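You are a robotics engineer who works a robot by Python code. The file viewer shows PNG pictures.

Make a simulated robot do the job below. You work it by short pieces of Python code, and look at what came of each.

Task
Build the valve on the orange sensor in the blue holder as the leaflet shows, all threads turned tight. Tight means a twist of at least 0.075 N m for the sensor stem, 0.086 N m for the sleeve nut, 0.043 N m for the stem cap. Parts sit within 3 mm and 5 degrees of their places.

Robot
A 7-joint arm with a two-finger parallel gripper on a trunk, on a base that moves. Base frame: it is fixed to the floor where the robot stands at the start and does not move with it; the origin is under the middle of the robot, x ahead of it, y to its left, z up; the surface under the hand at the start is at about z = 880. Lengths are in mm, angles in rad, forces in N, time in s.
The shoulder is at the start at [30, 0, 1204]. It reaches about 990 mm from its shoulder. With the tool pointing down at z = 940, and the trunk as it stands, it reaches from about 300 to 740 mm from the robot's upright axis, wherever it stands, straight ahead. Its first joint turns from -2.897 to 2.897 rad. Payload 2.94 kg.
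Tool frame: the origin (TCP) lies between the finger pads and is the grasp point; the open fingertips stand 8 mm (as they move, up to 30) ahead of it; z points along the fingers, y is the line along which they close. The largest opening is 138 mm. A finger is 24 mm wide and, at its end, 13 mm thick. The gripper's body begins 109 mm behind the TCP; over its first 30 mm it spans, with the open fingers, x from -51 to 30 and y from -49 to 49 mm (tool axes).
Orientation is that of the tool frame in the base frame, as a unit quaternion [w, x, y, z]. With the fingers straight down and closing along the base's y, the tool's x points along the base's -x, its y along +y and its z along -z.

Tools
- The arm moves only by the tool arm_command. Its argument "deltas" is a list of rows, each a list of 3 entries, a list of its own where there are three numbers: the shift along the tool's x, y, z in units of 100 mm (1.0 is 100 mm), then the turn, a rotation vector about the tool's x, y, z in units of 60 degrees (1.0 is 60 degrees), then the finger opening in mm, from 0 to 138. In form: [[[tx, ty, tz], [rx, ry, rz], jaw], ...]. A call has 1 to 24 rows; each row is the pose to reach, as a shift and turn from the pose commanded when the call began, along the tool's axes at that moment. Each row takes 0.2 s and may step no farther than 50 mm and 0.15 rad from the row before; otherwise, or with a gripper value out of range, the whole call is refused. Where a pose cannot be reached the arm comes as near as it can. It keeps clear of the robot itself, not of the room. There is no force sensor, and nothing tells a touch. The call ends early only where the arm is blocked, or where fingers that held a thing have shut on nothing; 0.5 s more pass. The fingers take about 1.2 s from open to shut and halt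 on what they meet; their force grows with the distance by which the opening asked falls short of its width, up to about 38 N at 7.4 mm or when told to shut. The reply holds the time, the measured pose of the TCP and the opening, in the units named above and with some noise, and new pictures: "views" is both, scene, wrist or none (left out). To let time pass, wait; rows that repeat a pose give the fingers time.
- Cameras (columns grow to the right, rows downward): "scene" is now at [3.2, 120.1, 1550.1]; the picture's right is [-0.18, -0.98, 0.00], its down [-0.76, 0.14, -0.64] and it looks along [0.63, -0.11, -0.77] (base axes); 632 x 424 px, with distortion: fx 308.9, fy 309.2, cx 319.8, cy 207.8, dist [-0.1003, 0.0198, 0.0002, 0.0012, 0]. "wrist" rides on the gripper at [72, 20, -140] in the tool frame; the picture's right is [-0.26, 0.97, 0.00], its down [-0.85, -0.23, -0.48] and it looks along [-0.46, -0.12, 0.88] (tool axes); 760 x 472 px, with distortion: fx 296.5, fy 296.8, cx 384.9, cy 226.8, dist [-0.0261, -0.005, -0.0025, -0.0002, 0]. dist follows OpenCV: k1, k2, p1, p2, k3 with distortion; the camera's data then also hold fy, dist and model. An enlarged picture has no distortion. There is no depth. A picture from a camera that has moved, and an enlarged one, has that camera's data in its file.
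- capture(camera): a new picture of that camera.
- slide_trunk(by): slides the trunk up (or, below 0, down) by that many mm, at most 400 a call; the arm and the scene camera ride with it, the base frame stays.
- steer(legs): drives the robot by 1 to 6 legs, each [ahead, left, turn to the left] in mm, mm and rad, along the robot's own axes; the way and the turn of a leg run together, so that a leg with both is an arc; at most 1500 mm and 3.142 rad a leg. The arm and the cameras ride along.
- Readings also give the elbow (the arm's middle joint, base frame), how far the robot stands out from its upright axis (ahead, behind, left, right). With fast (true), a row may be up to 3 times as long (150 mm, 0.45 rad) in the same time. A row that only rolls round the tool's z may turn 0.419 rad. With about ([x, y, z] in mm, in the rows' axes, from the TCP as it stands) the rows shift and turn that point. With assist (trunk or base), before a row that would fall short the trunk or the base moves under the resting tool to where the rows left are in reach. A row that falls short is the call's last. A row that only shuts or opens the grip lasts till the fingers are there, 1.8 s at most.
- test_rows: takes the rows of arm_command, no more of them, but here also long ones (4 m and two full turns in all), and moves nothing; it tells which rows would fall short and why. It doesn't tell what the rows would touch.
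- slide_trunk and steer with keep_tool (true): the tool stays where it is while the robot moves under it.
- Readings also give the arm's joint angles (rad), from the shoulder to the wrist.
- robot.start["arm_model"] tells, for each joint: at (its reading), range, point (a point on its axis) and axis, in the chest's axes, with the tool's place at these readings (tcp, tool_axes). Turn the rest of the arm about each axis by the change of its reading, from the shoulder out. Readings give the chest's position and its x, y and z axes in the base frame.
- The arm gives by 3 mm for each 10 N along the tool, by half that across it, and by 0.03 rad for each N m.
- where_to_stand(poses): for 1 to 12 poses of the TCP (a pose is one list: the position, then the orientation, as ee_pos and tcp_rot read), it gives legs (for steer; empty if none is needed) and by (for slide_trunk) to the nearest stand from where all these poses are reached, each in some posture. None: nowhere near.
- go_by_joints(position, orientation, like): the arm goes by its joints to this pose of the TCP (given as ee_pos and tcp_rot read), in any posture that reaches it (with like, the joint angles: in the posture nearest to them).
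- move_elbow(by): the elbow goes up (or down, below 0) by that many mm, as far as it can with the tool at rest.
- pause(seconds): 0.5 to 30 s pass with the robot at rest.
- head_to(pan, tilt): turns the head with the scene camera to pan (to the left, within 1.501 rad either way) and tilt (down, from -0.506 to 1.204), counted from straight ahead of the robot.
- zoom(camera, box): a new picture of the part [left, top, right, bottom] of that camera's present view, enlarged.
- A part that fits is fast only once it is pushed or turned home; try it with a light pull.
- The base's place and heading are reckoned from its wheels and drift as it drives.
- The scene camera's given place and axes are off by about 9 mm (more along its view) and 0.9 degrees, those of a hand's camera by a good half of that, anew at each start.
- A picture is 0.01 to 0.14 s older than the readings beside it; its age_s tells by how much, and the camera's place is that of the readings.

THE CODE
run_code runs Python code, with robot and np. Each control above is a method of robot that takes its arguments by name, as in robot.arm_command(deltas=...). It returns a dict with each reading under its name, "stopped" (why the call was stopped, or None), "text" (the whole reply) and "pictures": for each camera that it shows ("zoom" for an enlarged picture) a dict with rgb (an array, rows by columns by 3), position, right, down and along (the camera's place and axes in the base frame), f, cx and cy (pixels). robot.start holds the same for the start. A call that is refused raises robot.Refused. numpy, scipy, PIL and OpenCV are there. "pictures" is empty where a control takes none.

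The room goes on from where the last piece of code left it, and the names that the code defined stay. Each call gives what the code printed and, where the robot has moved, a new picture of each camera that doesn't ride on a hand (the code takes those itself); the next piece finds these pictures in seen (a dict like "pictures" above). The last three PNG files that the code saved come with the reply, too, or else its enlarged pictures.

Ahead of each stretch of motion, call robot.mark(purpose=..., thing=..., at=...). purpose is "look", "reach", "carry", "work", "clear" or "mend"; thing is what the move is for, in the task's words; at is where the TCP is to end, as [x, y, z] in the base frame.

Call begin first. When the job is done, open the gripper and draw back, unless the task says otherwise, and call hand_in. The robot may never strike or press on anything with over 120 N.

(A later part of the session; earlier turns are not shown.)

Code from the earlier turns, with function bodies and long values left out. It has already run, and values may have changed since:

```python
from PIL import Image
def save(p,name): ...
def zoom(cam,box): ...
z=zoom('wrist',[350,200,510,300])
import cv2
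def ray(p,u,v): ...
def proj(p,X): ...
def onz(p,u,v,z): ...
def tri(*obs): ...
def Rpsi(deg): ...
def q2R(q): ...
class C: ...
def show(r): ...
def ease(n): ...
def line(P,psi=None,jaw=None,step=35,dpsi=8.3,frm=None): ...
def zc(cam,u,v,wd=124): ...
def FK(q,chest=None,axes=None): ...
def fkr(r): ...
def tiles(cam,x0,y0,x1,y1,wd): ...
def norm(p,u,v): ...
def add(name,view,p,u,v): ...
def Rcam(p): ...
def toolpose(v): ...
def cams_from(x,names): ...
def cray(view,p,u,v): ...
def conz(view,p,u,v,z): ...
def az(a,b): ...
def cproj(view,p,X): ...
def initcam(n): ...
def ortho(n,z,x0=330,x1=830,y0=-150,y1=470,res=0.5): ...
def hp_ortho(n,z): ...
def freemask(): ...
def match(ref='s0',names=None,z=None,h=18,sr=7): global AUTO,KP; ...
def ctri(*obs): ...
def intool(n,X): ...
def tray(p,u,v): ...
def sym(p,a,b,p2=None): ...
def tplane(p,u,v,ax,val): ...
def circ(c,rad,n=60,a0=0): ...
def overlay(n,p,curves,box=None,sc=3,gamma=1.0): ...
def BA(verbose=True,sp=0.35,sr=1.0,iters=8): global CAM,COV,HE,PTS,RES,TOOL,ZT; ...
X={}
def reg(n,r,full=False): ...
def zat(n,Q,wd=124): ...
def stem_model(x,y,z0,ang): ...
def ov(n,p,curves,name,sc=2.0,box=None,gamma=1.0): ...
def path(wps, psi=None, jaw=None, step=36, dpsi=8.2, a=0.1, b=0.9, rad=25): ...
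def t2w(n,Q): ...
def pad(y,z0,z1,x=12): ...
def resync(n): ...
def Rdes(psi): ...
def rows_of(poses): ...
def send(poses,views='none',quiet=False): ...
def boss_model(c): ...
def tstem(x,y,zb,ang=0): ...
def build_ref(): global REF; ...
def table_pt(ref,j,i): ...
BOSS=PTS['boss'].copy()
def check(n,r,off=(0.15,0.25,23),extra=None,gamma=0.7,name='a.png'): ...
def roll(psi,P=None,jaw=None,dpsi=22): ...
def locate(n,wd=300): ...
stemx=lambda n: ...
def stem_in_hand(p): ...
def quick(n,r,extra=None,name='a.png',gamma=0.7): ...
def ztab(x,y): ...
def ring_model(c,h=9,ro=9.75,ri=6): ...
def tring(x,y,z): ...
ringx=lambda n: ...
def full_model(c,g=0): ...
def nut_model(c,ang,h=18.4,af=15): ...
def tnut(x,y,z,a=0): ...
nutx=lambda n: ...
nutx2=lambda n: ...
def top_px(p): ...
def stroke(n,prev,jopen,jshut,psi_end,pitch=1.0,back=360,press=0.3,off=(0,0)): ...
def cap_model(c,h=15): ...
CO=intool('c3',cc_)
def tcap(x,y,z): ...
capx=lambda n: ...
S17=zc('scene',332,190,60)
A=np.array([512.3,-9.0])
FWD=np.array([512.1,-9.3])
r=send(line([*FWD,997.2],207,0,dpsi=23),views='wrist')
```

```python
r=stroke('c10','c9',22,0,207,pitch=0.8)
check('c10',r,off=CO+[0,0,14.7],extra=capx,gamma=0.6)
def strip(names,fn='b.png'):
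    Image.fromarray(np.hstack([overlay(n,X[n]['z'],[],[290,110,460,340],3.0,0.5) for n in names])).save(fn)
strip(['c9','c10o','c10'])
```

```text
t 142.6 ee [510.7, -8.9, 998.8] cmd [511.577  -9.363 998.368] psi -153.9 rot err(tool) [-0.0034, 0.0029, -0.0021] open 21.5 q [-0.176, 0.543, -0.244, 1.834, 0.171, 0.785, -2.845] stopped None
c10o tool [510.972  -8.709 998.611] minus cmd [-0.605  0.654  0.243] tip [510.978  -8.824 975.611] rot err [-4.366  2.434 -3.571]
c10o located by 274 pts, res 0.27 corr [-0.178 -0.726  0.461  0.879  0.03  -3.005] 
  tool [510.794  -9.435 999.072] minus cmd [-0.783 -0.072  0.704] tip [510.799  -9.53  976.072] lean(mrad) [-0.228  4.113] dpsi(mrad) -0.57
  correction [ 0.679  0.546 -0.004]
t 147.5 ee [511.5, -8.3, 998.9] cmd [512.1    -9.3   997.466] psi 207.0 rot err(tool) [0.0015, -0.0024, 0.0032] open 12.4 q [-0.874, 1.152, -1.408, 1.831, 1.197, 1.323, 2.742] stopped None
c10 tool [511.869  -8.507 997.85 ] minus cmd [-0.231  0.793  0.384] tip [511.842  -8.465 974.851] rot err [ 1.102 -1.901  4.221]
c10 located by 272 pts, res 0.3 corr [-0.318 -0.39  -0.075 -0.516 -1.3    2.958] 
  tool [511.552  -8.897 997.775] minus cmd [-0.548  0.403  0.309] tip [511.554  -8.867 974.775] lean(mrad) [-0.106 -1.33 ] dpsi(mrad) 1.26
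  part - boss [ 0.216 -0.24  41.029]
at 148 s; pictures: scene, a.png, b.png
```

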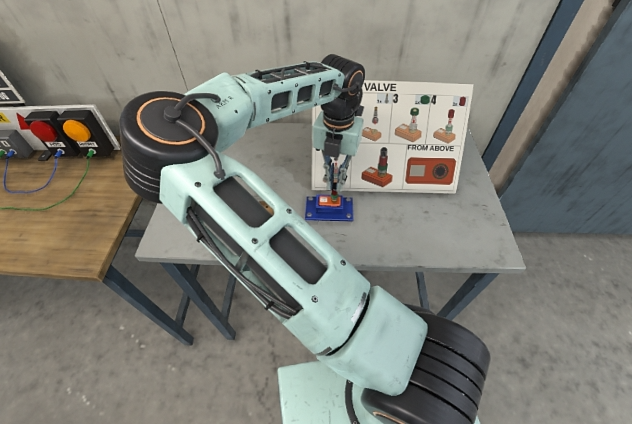

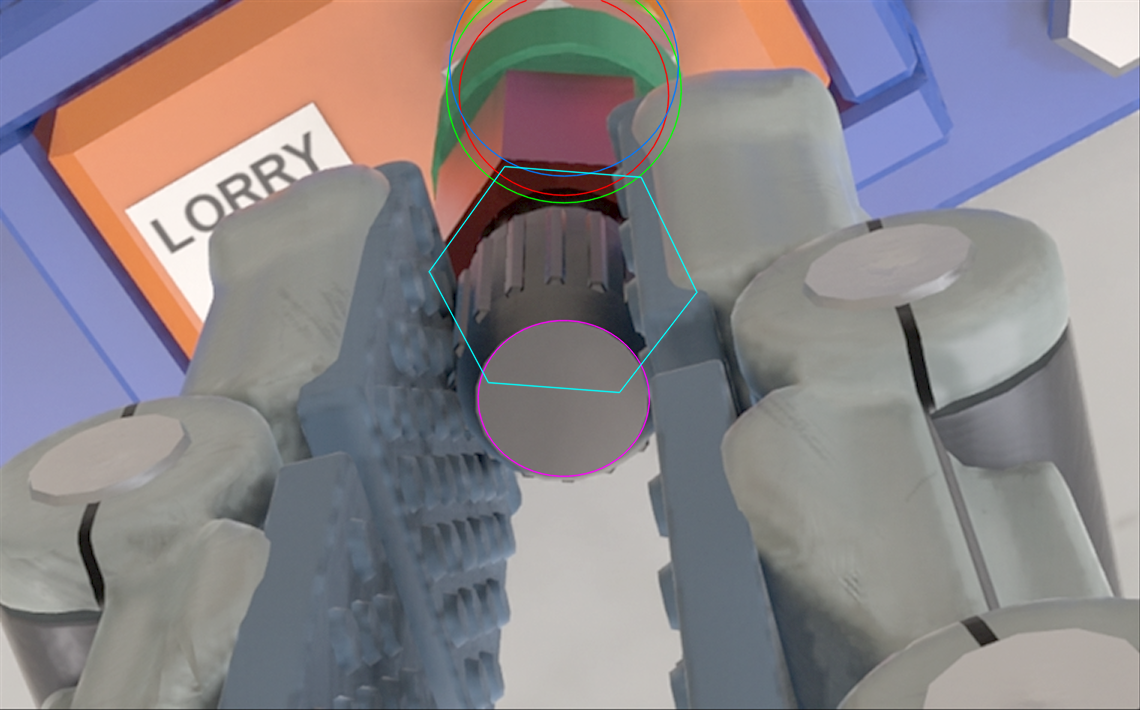

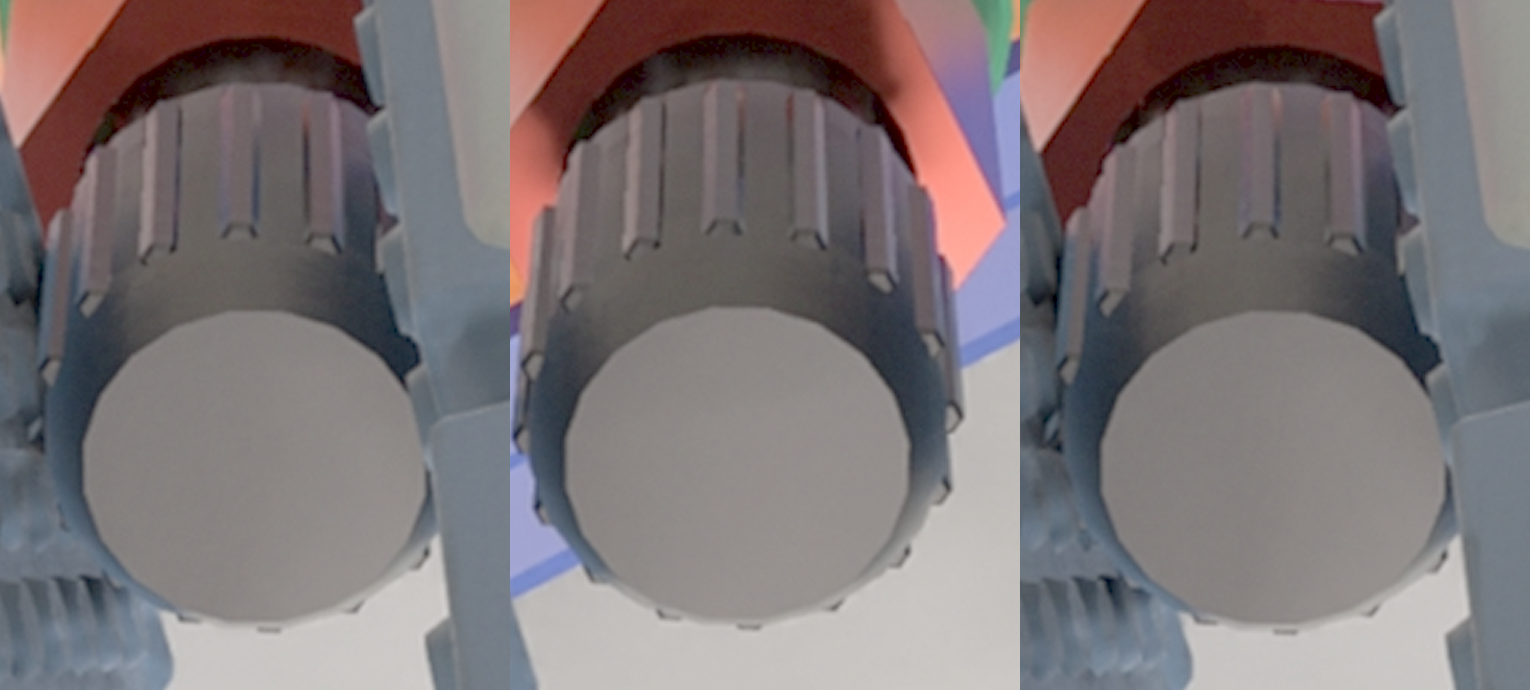

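```python
r=stroke('c11','c10',22,0,47,pitch=0.8)
check('c11',r,off=CO+[0,0,14.7],extra=capx,gamma=0.6)
strip(['c10','c11o','c11'])
```

```text
t 151.8 ee [512.7, -8.1, 996.8] cmd [511.654  -9.273 997.075] psi -152.9 rot err(tool) [0.0005, 0.0019, -0.0083] open 21.7 q [-0.166, 0.548, -0.232, 1.827, 0.171, 0.785, -2.833] stopped None
c11o tool [513.195  -7.929 997.226] minus cmd [1.541 1.345 0.151] tip [513.204  -7.935 974.226] rot err [-0.09  0.47 -8.86]
c11o located by 275 pts, res 0.27 corr [-0.468 -1.11   0.228 -0.676 -0.29  -5.944] 
  tool [512.727  -9.038 997.454] minus cmd [1.073 0.235 0.379] tip [512.742  -9.061 974.454] lean(mrad) [-0.665  0.972] dpsi(mrad) -2.92
  correction [-1.185  0.182  0.321]
t 155.3 ee [511.4, -9.0, 997.6] cmd [512.1    -9.3   996.531] psi 47.0 rot err(tool) [0.0, 0.0, 0.0005] open 12.5 q [-0.723, 0.808, -1.025, 1.831, 0.824, 1.0, 0.166] stopped None
c11 tool [512.131  -8.326 997.713] minus cmd [0.031 0.974 1.182] tip [512.144  -8.316 974.713] rot err [-0.687 -0.077  0.736]
c11 located by 125 pts, res 0.36 corr [ 0.221 -1.089 -0.348 -2.028  1.789 -0.463] 
  tool [512.353  -9.415 997.366] minus cmd [ 0.253 -0.115  0.835] tip [512.324  -9.452 974.366] lean(mrad) [1.234 1.616] dpsi(mrad) 1.2
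  part - boss [ 1.177 -0.474 40.619]
at 155 s; pictures: scene, a.png, b.png
```

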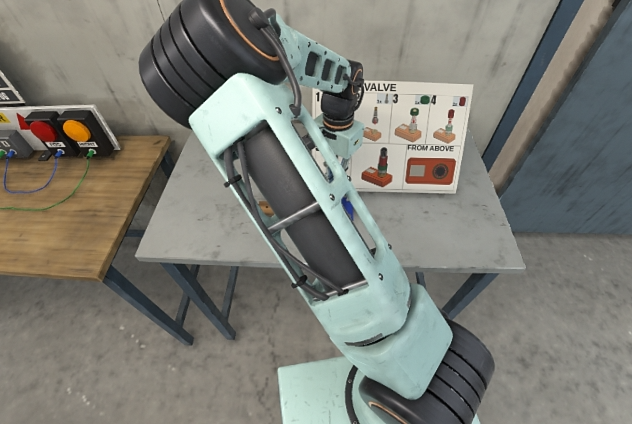

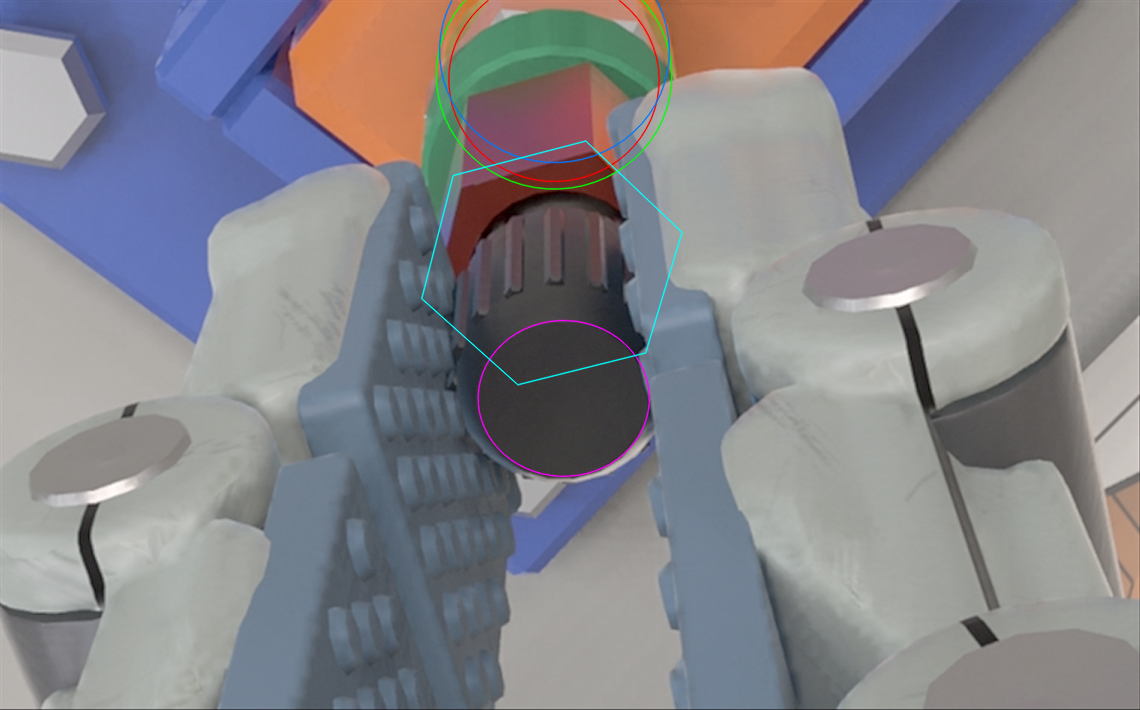

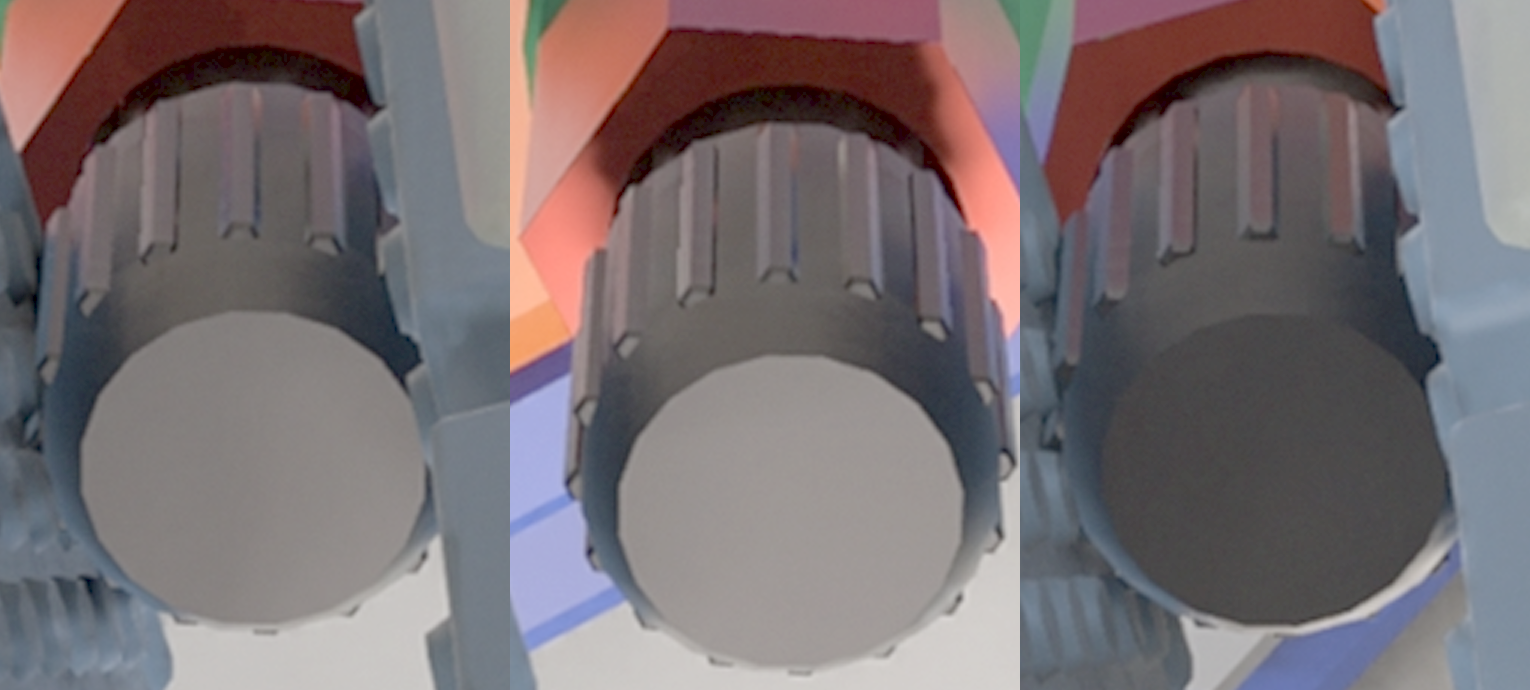

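```python
r=send(line(C.P+[-0.2,0,-0.2],126,dpsi=22),views='wrist')
quick('c12',r)
strip(['c10','c11','c12'],'a.png')
```

```text
t 156.9 ee [514.1, -9.5, 996.7] cmd [511.9    -9.3   996.331] psi 126.0 rot err(tool) [0.0027, -0.0009, -0.0] open 12.5 q [-0.82, 0.983, -1.237, 1.826, 1.033, 1.161, 1.41] stopped None
c12 tool [512.959  -8.775 996.408] minus cmd [1.059 0.525 0.077] tip [512.858  -8.721 973.408] rot err [ 4.92  -0.682 -1.274]
at 157 s; pictures: scene, a.png
```

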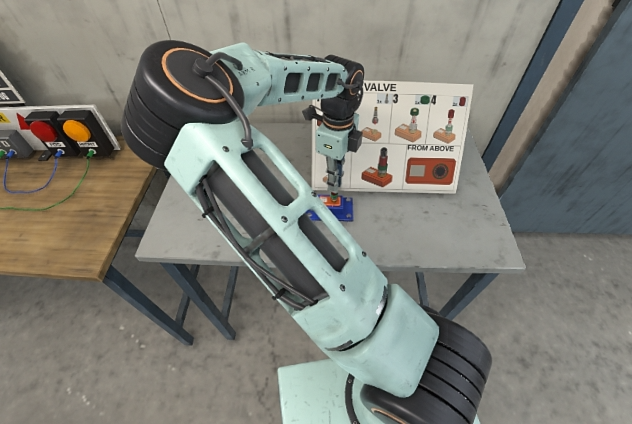

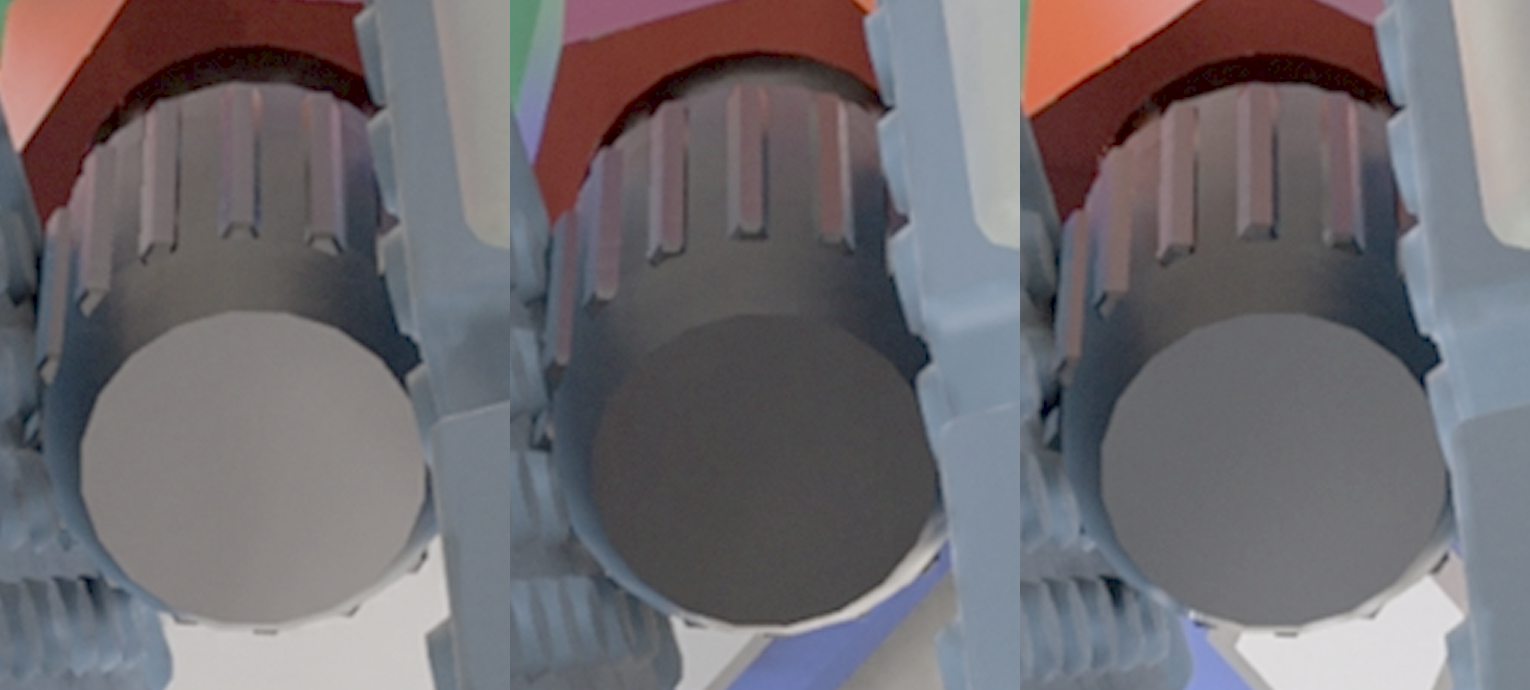

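```python
r=send(line(C.P+[0,0,-0.2],215,dpsi=23),views='wrist')
check('c13',r,off=CO+[0,0,14.7],extra=capx,gamma=0.6)
strip(['c11','c12','c13'],'b.png')
S18=zc('scene',332,190,60);ov('s0',S18,[],'c.png',3,[180,80,480,360],gamma=0.7)
```

```text
t 158.4 ee [512.2, -9.5, 996.6] cmd [511.9    -9.3   996.131] psi 215.0 rot err(tool) [-0.0006, -0.0019, -0.0015] open 12.2 q [-0.876, 1.166, -1.417, 1.831, 1.21, 1.332, 2.875] stopped None
c13 tool [512.313  -8.742 996.682] minus cmd [0.413 0.558 0.551] tip [512.294  -8.743 973.682] rot err [-0.528 -0.667  0.767]
c13 located by 263 pts, res 0.31 corr [-0.638 -0.4   -0.185  0.747 -0.633  3.29 ] 
  tool [511.675  -9.142 996.498] minus cmd [-0.225  0.158  0.367] tip [511.67   -9.126 973.498] lean(mrad) [ 0.218 -0.696] dpsi(mrad) -2.52
  part - boss [ 0.307 -0.488 39.752]
at 158 s; pictures: scene, a.png, b.png, c.png
```

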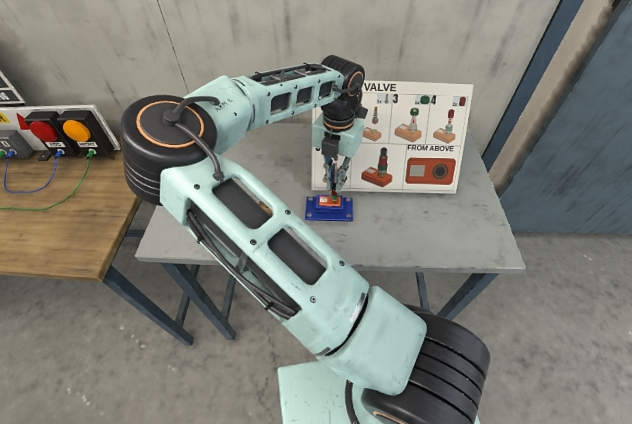

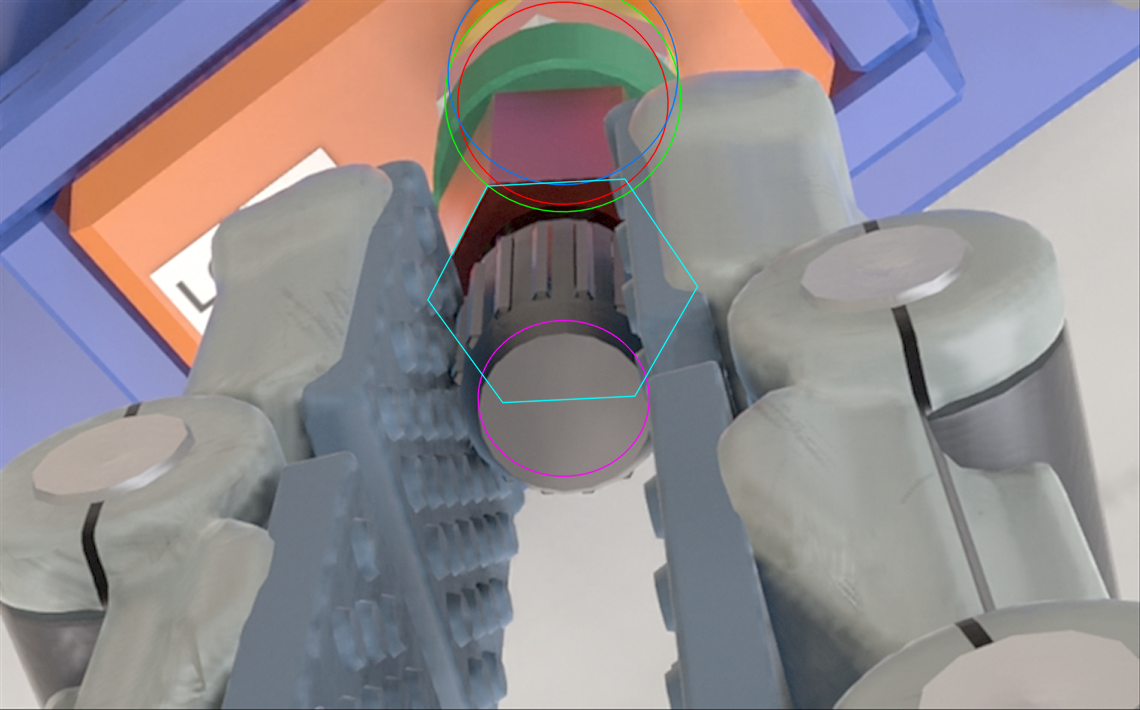

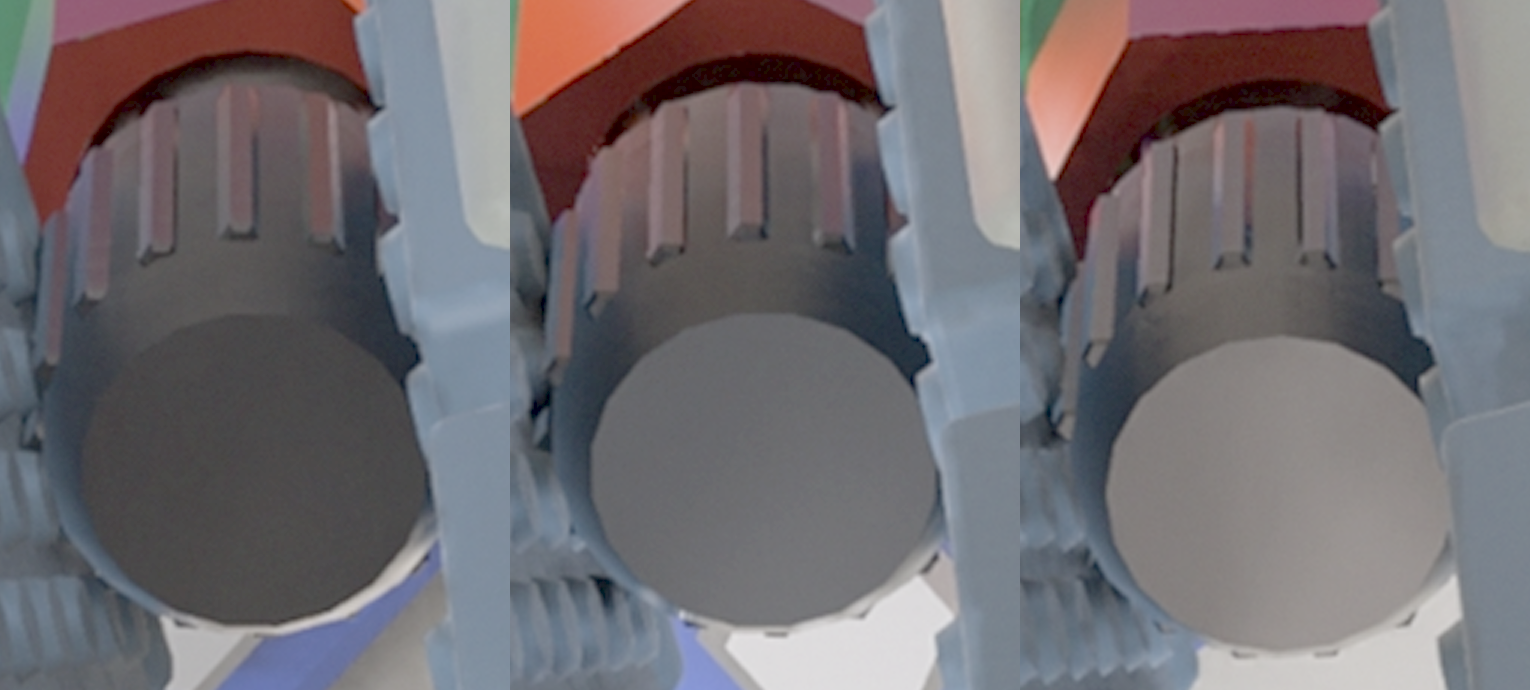

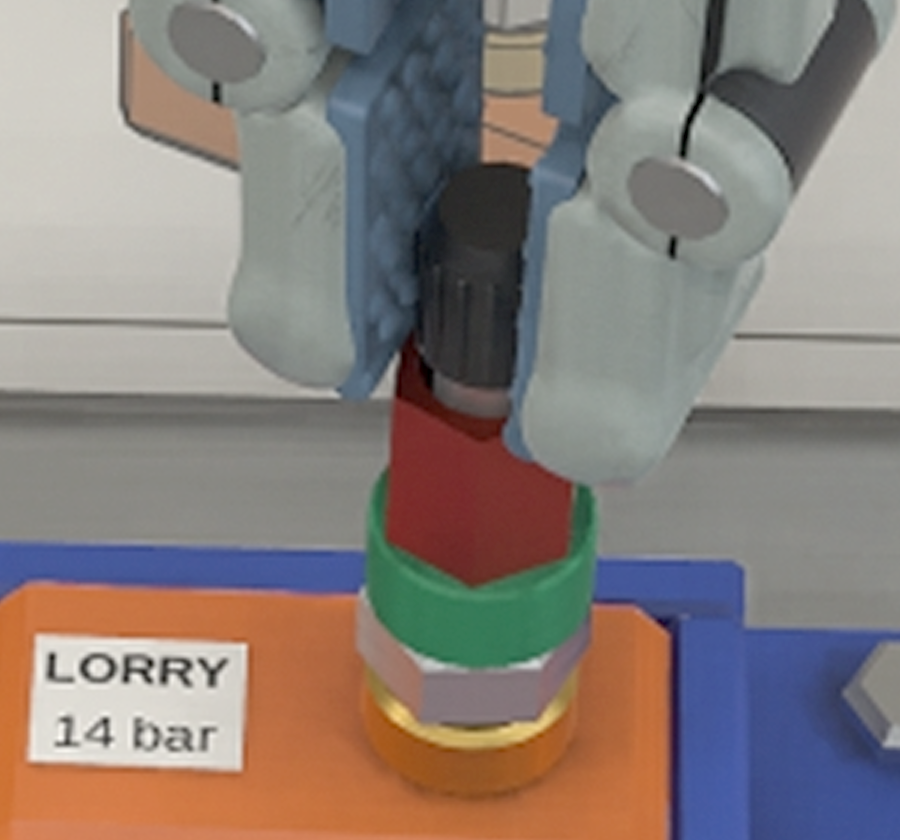

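```python
print([l for l in r['text'].split('\n') if 'allow' in l])
r=send([(C.P,220,0),(C.P,225,0)],views='wrist')
check('c14',r,off=CO+[0,0,14.7],extra=capx,gamma=0.6)
strip(['c12','c13','c14'],'b.png')
```

```text
["joints allow a turn about the tool's z of: [0.175, -6.283]"]
t 159.2 ee [509.8, -9.3, 996.2] cmd [511.9    -9.3   996.131] psi 225.0 rot err(tool) [0.0018, -0.0008, -0.0058] open 12.2 q [-0.892, 1.283, -1.515, 1.834, 1.306, 1.445, 3.004] stopped None
c14 tool [511.25   -8.243 996.831] minus cmd [-0.65   1.057  0.7  ] tip [511.266  -8.22  973.831] rot err [ 1.226 -0.21  -4.786]
c14 located by 254 pts, res 0.29 corr [-0.044 -0.588 -0.16  -2.962 -1.363  0.057] 
  tool [511.206  -8.831 996.671] minus cmd [-0.694  0.469  0.54 ] tip [511.254  -8.876 973.671] lean(mrad) [-2.079  1.945] dpsi(mrad) -4.84
  part - boss [-0.141 -0.219 39.925]
at 159 s; pictures: scene, a.png, b.png
```

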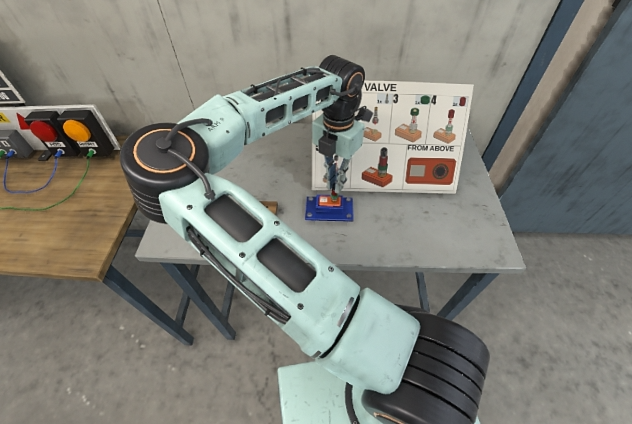

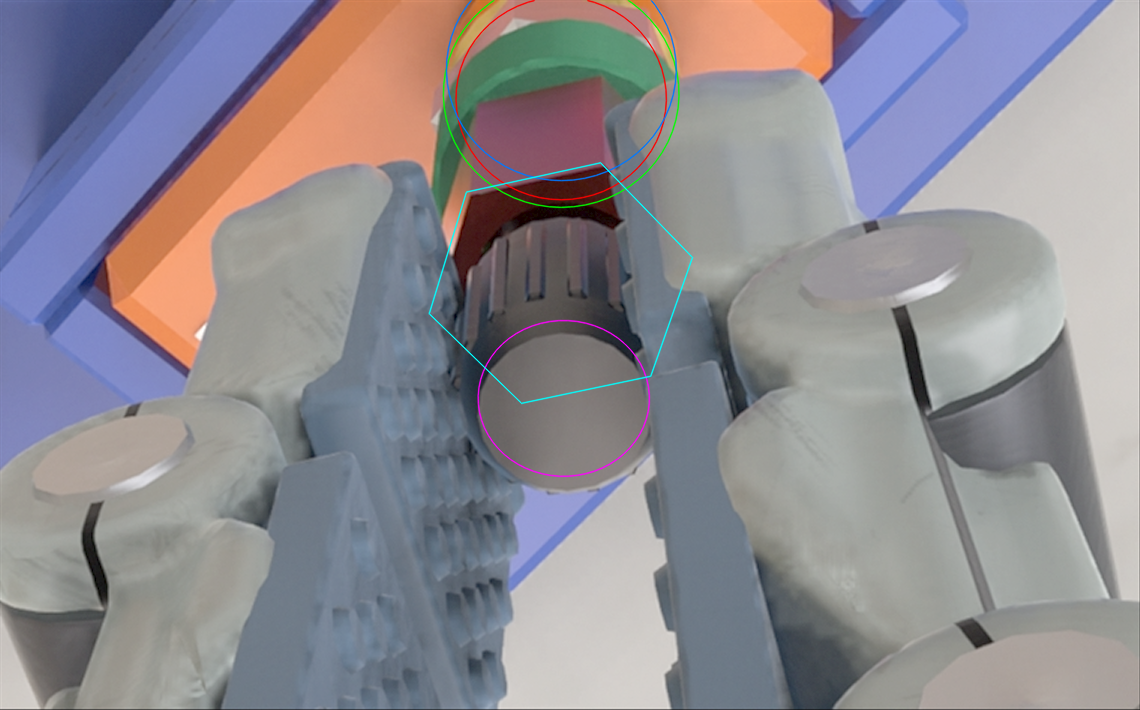

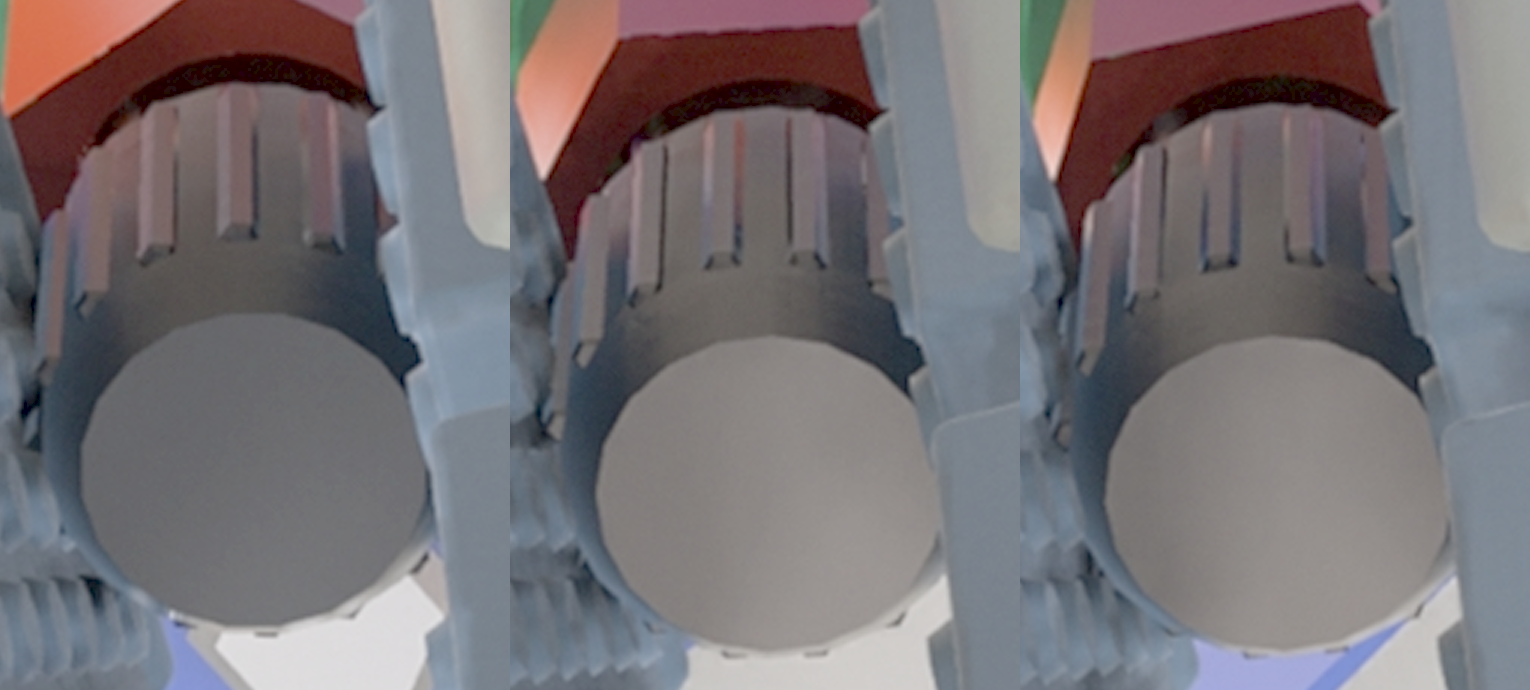

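```python
FWD=np.array([511.7,-9.0])
r=stroke('c15','c14',22,0,152,pitch=0.8,back=90,off=(-0.4,0),press=0.0)
check('c15',r,off=CO+[0,0,14.7],extra=capx,gamma=0.6)
strip(['c14','c15o','c15'],'b.png')
```

```text
t 161.2 ee [511.6, -8.8, 997.2] cmd [511.059  -8.985 995.971] psi 134.7 rot err(tool) [0.0018, 0.0008, -0.0001] open 22.0 q [-0.871, 1.129, -1.386, 1.833, 1.176, 1.299, 1.487] stopped None
c15o tool [511.632  -8.804 996.342] minus cmd [0.573 0.181 0.371] tip [511.611  -8.767 973.342] rot err [1.789 0.496 1.557]
c15o located by 59 pts, res 0.37 corr [-0.576 -0.313 -0.441 -0.462  1.493 -0.371] 
  tool [511.056  -9.117 995.9  ] minus cmd [-0.003 -0.132 -0.07 ] tip [511.001  -9.09  972.9  ] lean(mrad) [ 2.414 -1.151] dpsi(mrad) 1.93
  correction [-0.054  0.511  0.769]
t 162.6 ee [511.5, -7.9, 995.9] cmd [511.7    -9.    996.132] psi 152.0 rot err(tool) [0.0058, 0.0015, -0.0085] open 12.9 q [-0.876, 1.164, -1.417, 1.829, 1.206, 1.335, 1.766] stopped None
c15 tool [511.85   -8.37  996.655] minus cmd [0.15  0.63  0.523] tip [511.798  -8.308 973.655] rot err [ 3.445 -0.752 -8.944]
c15 located by 102 pts, res 0.36 corr [-0.548 -0.735  0.174  0.75   1.7   21.281] 
  tool [511.303  -9.105 996.83 ] minus cmd [-0.397 -0.105  0.697] tip [511.209  -9.028 973.83 ] lean(mrad) [ 4.057 -3.361] dpsi(mrad) -30.22
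  part - boss [ 0.063 -0.369 40.083]
at 163 s; pictures: scene, a.png, b.png
```

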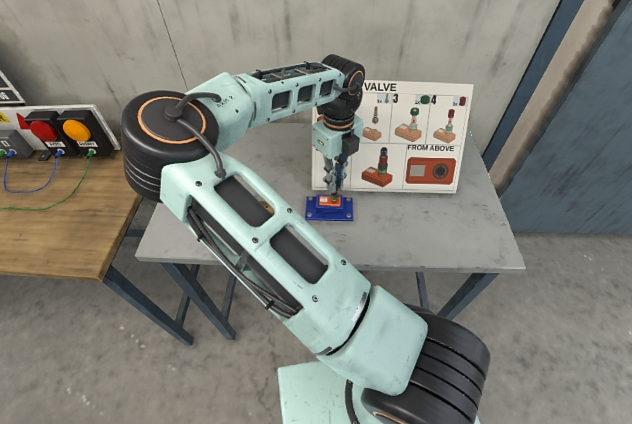

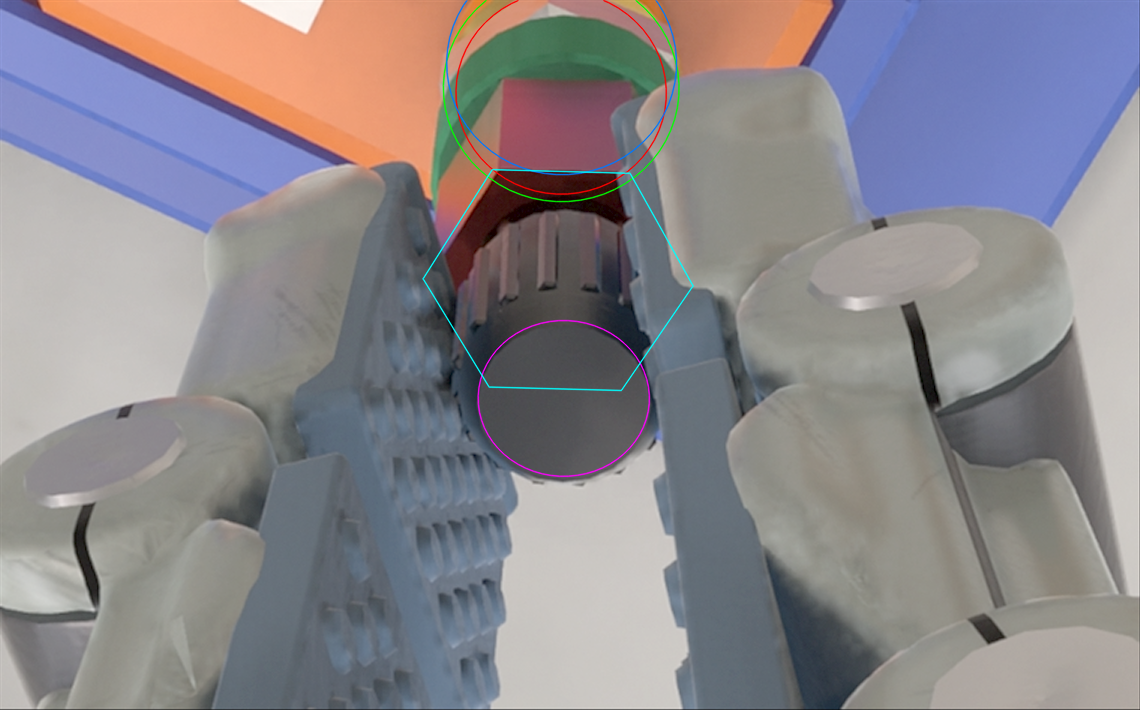

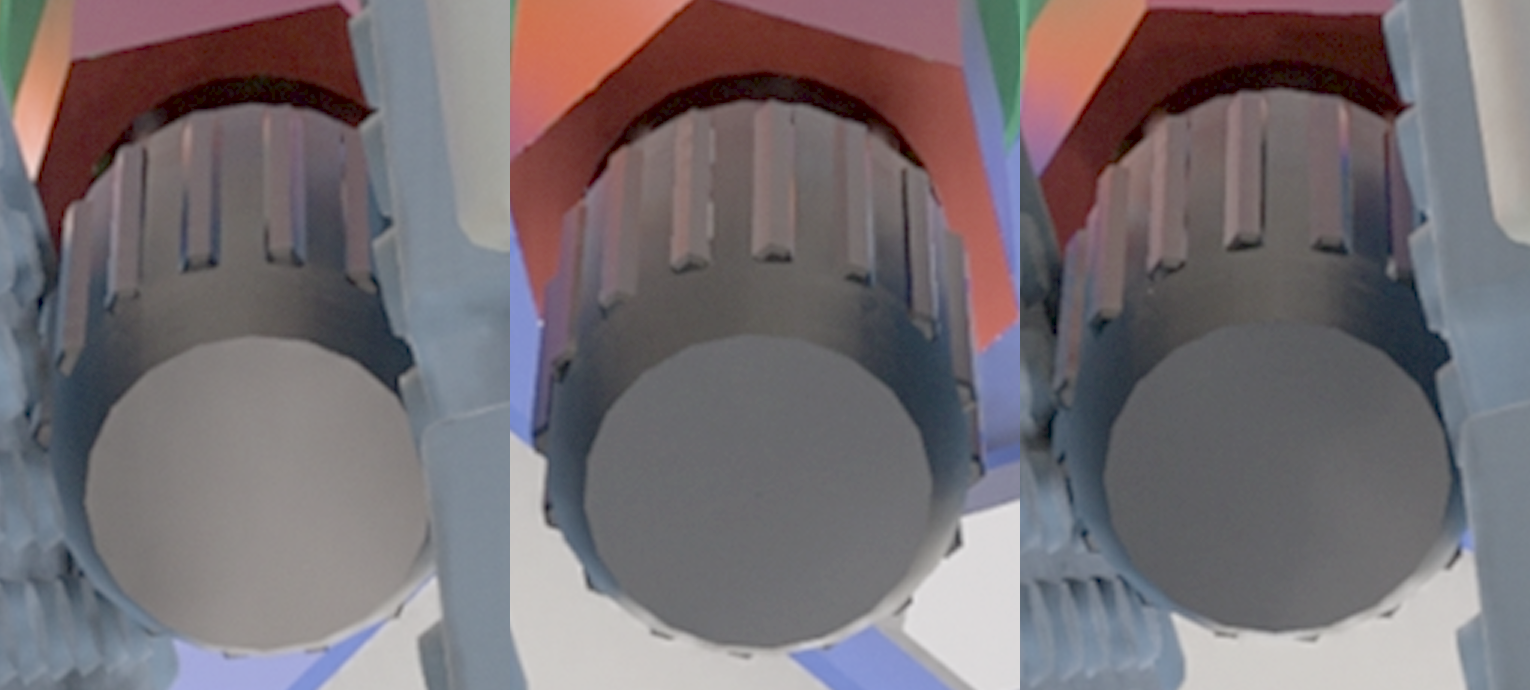

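```python
robot.mark(purpose='clear',thing='stem cap',at=[470,-9,1130])
P=C.P.copy()
r=send([(P,152,30),(P+[0,0,10],152,30),(P+[0,0,32],152,40),(P+[-8,0,64],152,58),(P+[-22,0,96],152,76),(P+[-35,0,121],152,90),(P+[-41,0,133],152,100)],views='wrist')
reg('f',r);locate('f');print(r['text'])
def asm(c): c=np.array(c);return [circ(c+[0,0,8.5],9.81,6,20.2),circ(c+[0,0,18.5],9.5),circ(c+[0,0,19],8.66,6,43),circ(c+[0,0,37],8.66,6,43),circ(c+[0,0,55.4],5)]
c0=BOSS+[0,-0.1,0]
F1=zat('f',BOSS+[0,0,25]);S19=zc('scene',332,190,60)
lf=cv2.resize(z['rgb'][::-1,::-1][80:330,510:660],None,fx=3.6,fy=3.6,interpolation=cv2.INTER_CUBIC)
Image.fromarray(np.hstack([overlay('s0',S19,[],[270,120,400,345],4.0,0.75),overlay('s0',S19,asm(c0+[0,0,0.4]),[270,120,400,345],4.0,0.75),lf])).save('a.png')
ov('f',F1,asm(c0),'b.png',2,gamma=0.75)
save(X['f']['raw'],'c.png')
```

```text
t 164.7 ee [471.0, -8.8, 1129.9] cmd [ 470.7     -9.    1129.132] psi 152.0 rot err(tool) [0.0034, 0.0029, 0.0021] open 99.9 q [-1.011, 0.984, -1.679, 1.848, 0.981, 1.506, 1.805] stopped None
f tool [ 470.614   -8.74  1129.305] minus cmd [-0.086  0.26   0.172] tip [ 470.635   -8.681 1106.305] rot err [1.869 2.02  1.631]
f located by 136 pts, res 0.3 corr [-1.185 -0.794  0.786 -1.405  0.019 -0.251] 
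  tool [ 469.429   -9.535 1130.091] minus cmd [-1.271 -0.535  0.959] tip [ 469.449   -9.507 1107.091] lean(mrad) [-0.889 -1.193] dpsi(mrad) 1.88
time_s: 164.7
ee_pos: [471.0, -8.8, 1129.9]
tcp_rot: [-0.002, 0.971, 0.241, 0.001]
opening: 99.9
joint angles: [-1.011, 0.984, -1.679, 1.848, 0.981, 1.506, 1.805]
elbow: [218.8, 235.2, 1404.1]
joints allow a turn about the tool's z of: [1.396, -5.585]
trunk travel left (down, up): [-423.0, 31.0]
robot x, y, heading: [-1.6, -3.0, 0.004]
stands out: [564.0, 283.0, 310.0, 283.0]
chest position: [0.4, 0.3, 1202.6]
chest axes: [[1.0, 0.0, -0.0002], [0.0, 1.0, 0.0001], [0.0002, -0.0001, 1.0]]
head pan, tilt: [-0.178, 0.883]
at 165 s; pictures: scene, a.png, b.png, c.png
```

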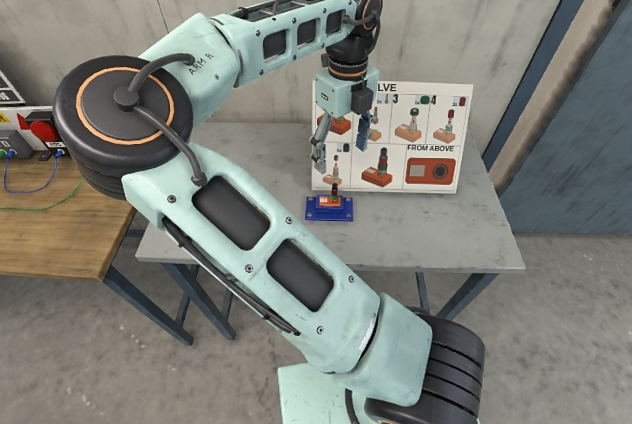

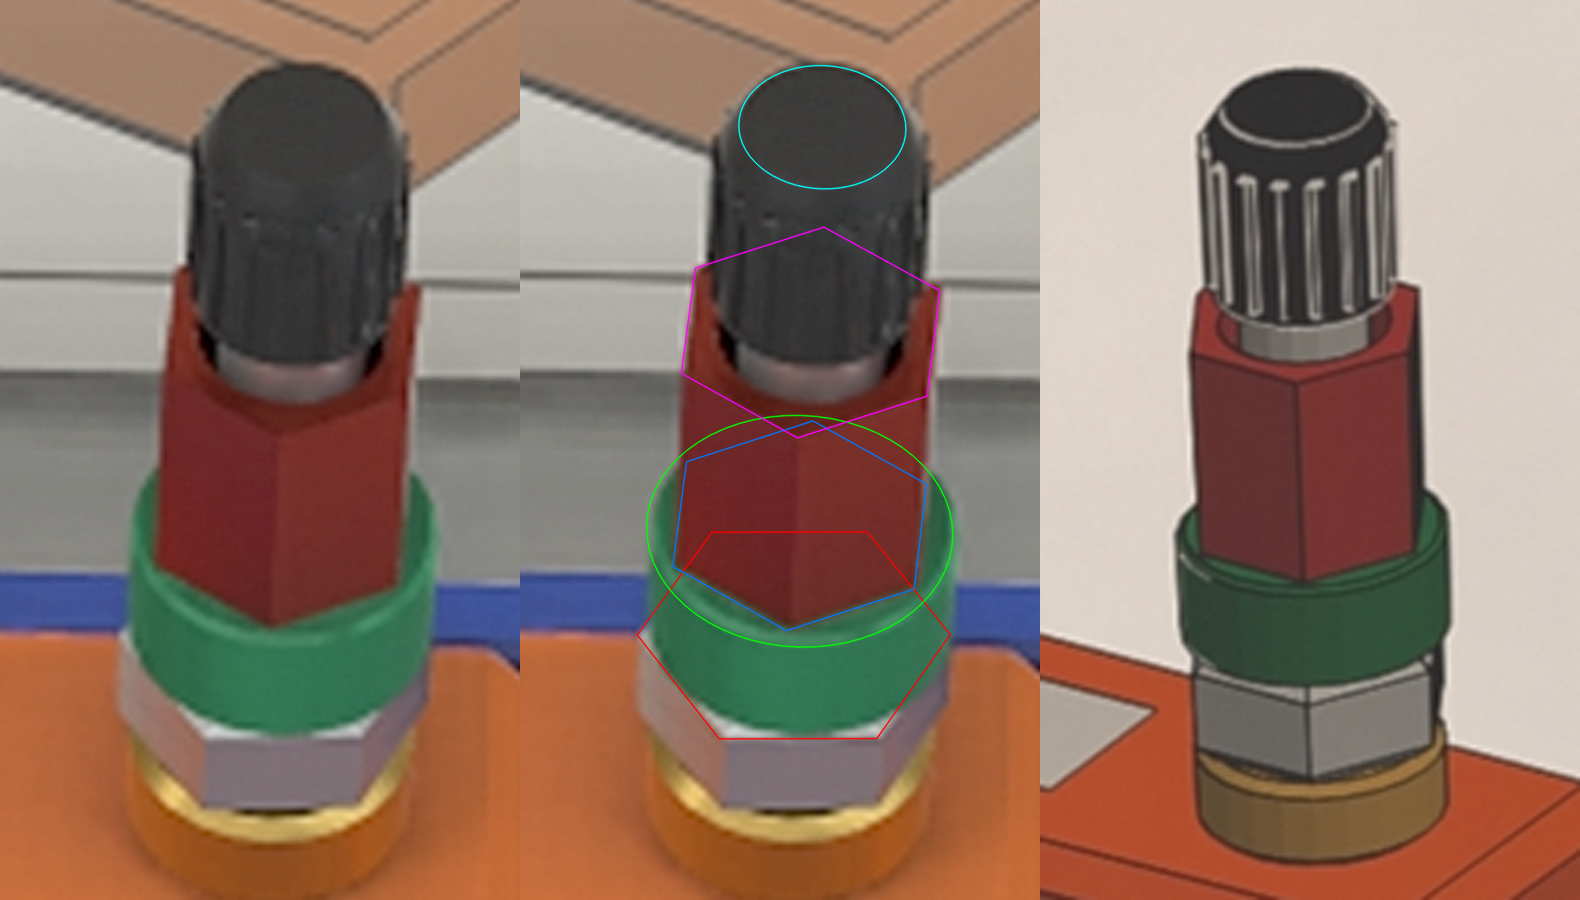

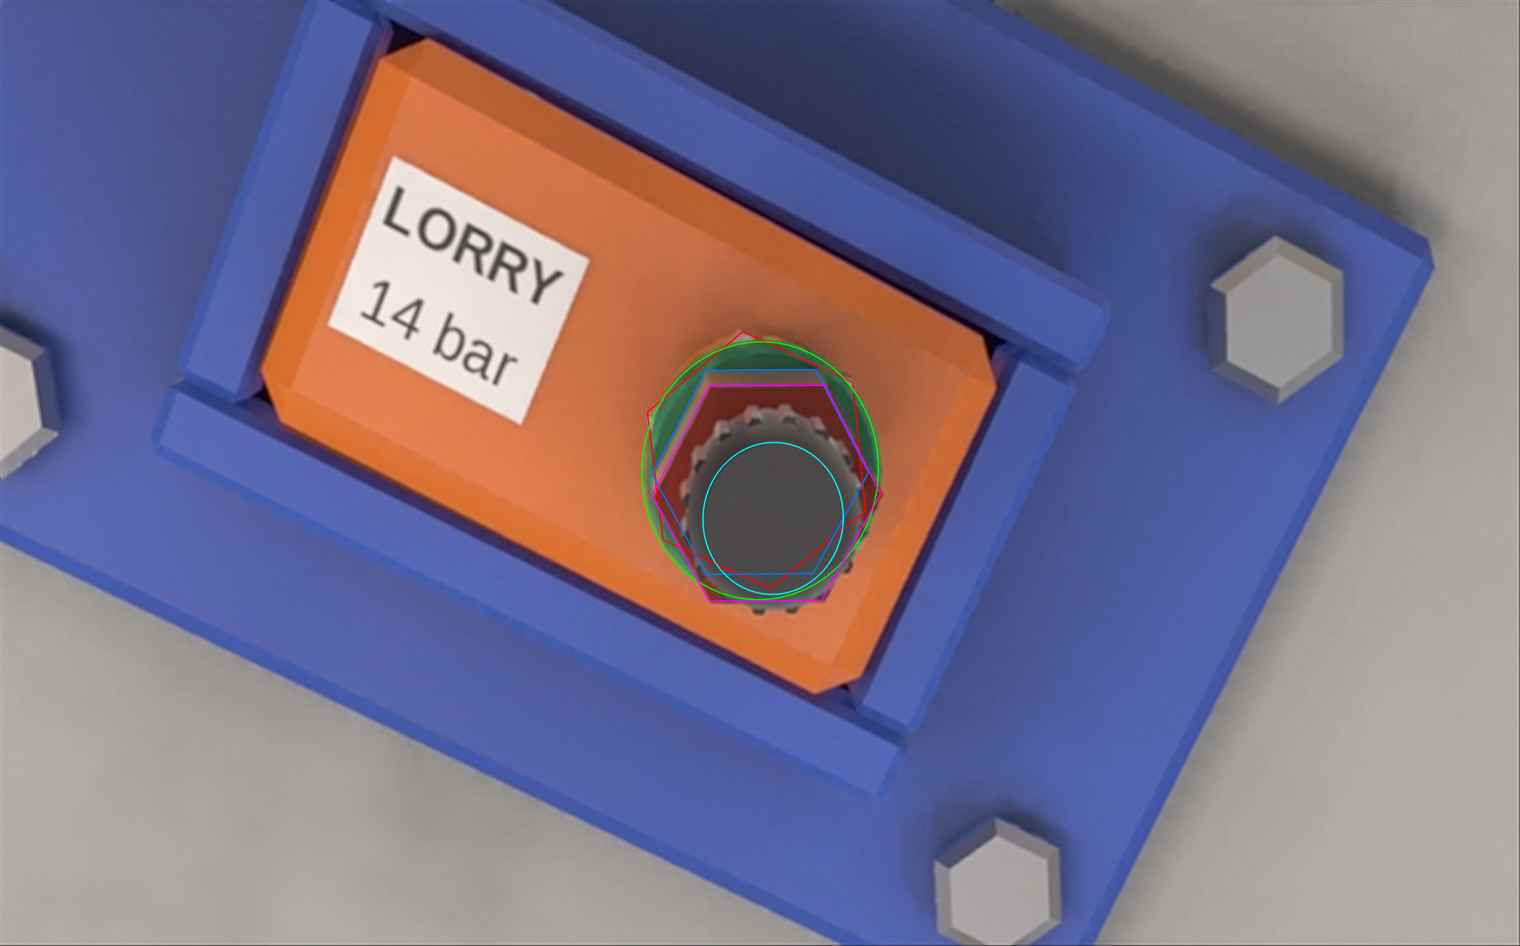

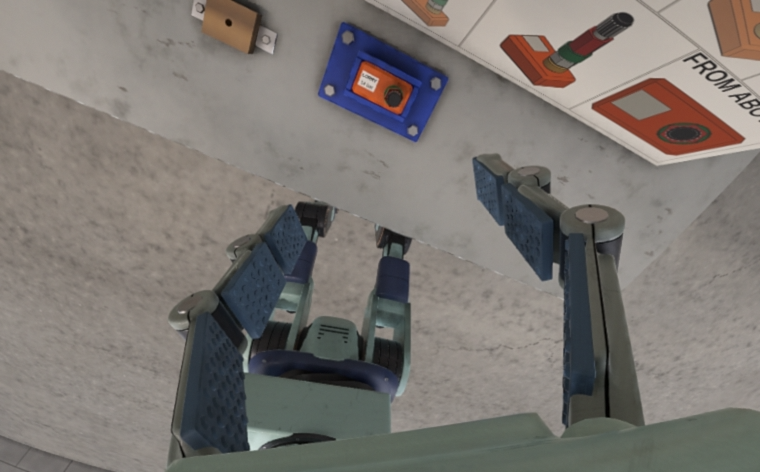

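Request:
hand_in()

```text
Handed in.
```

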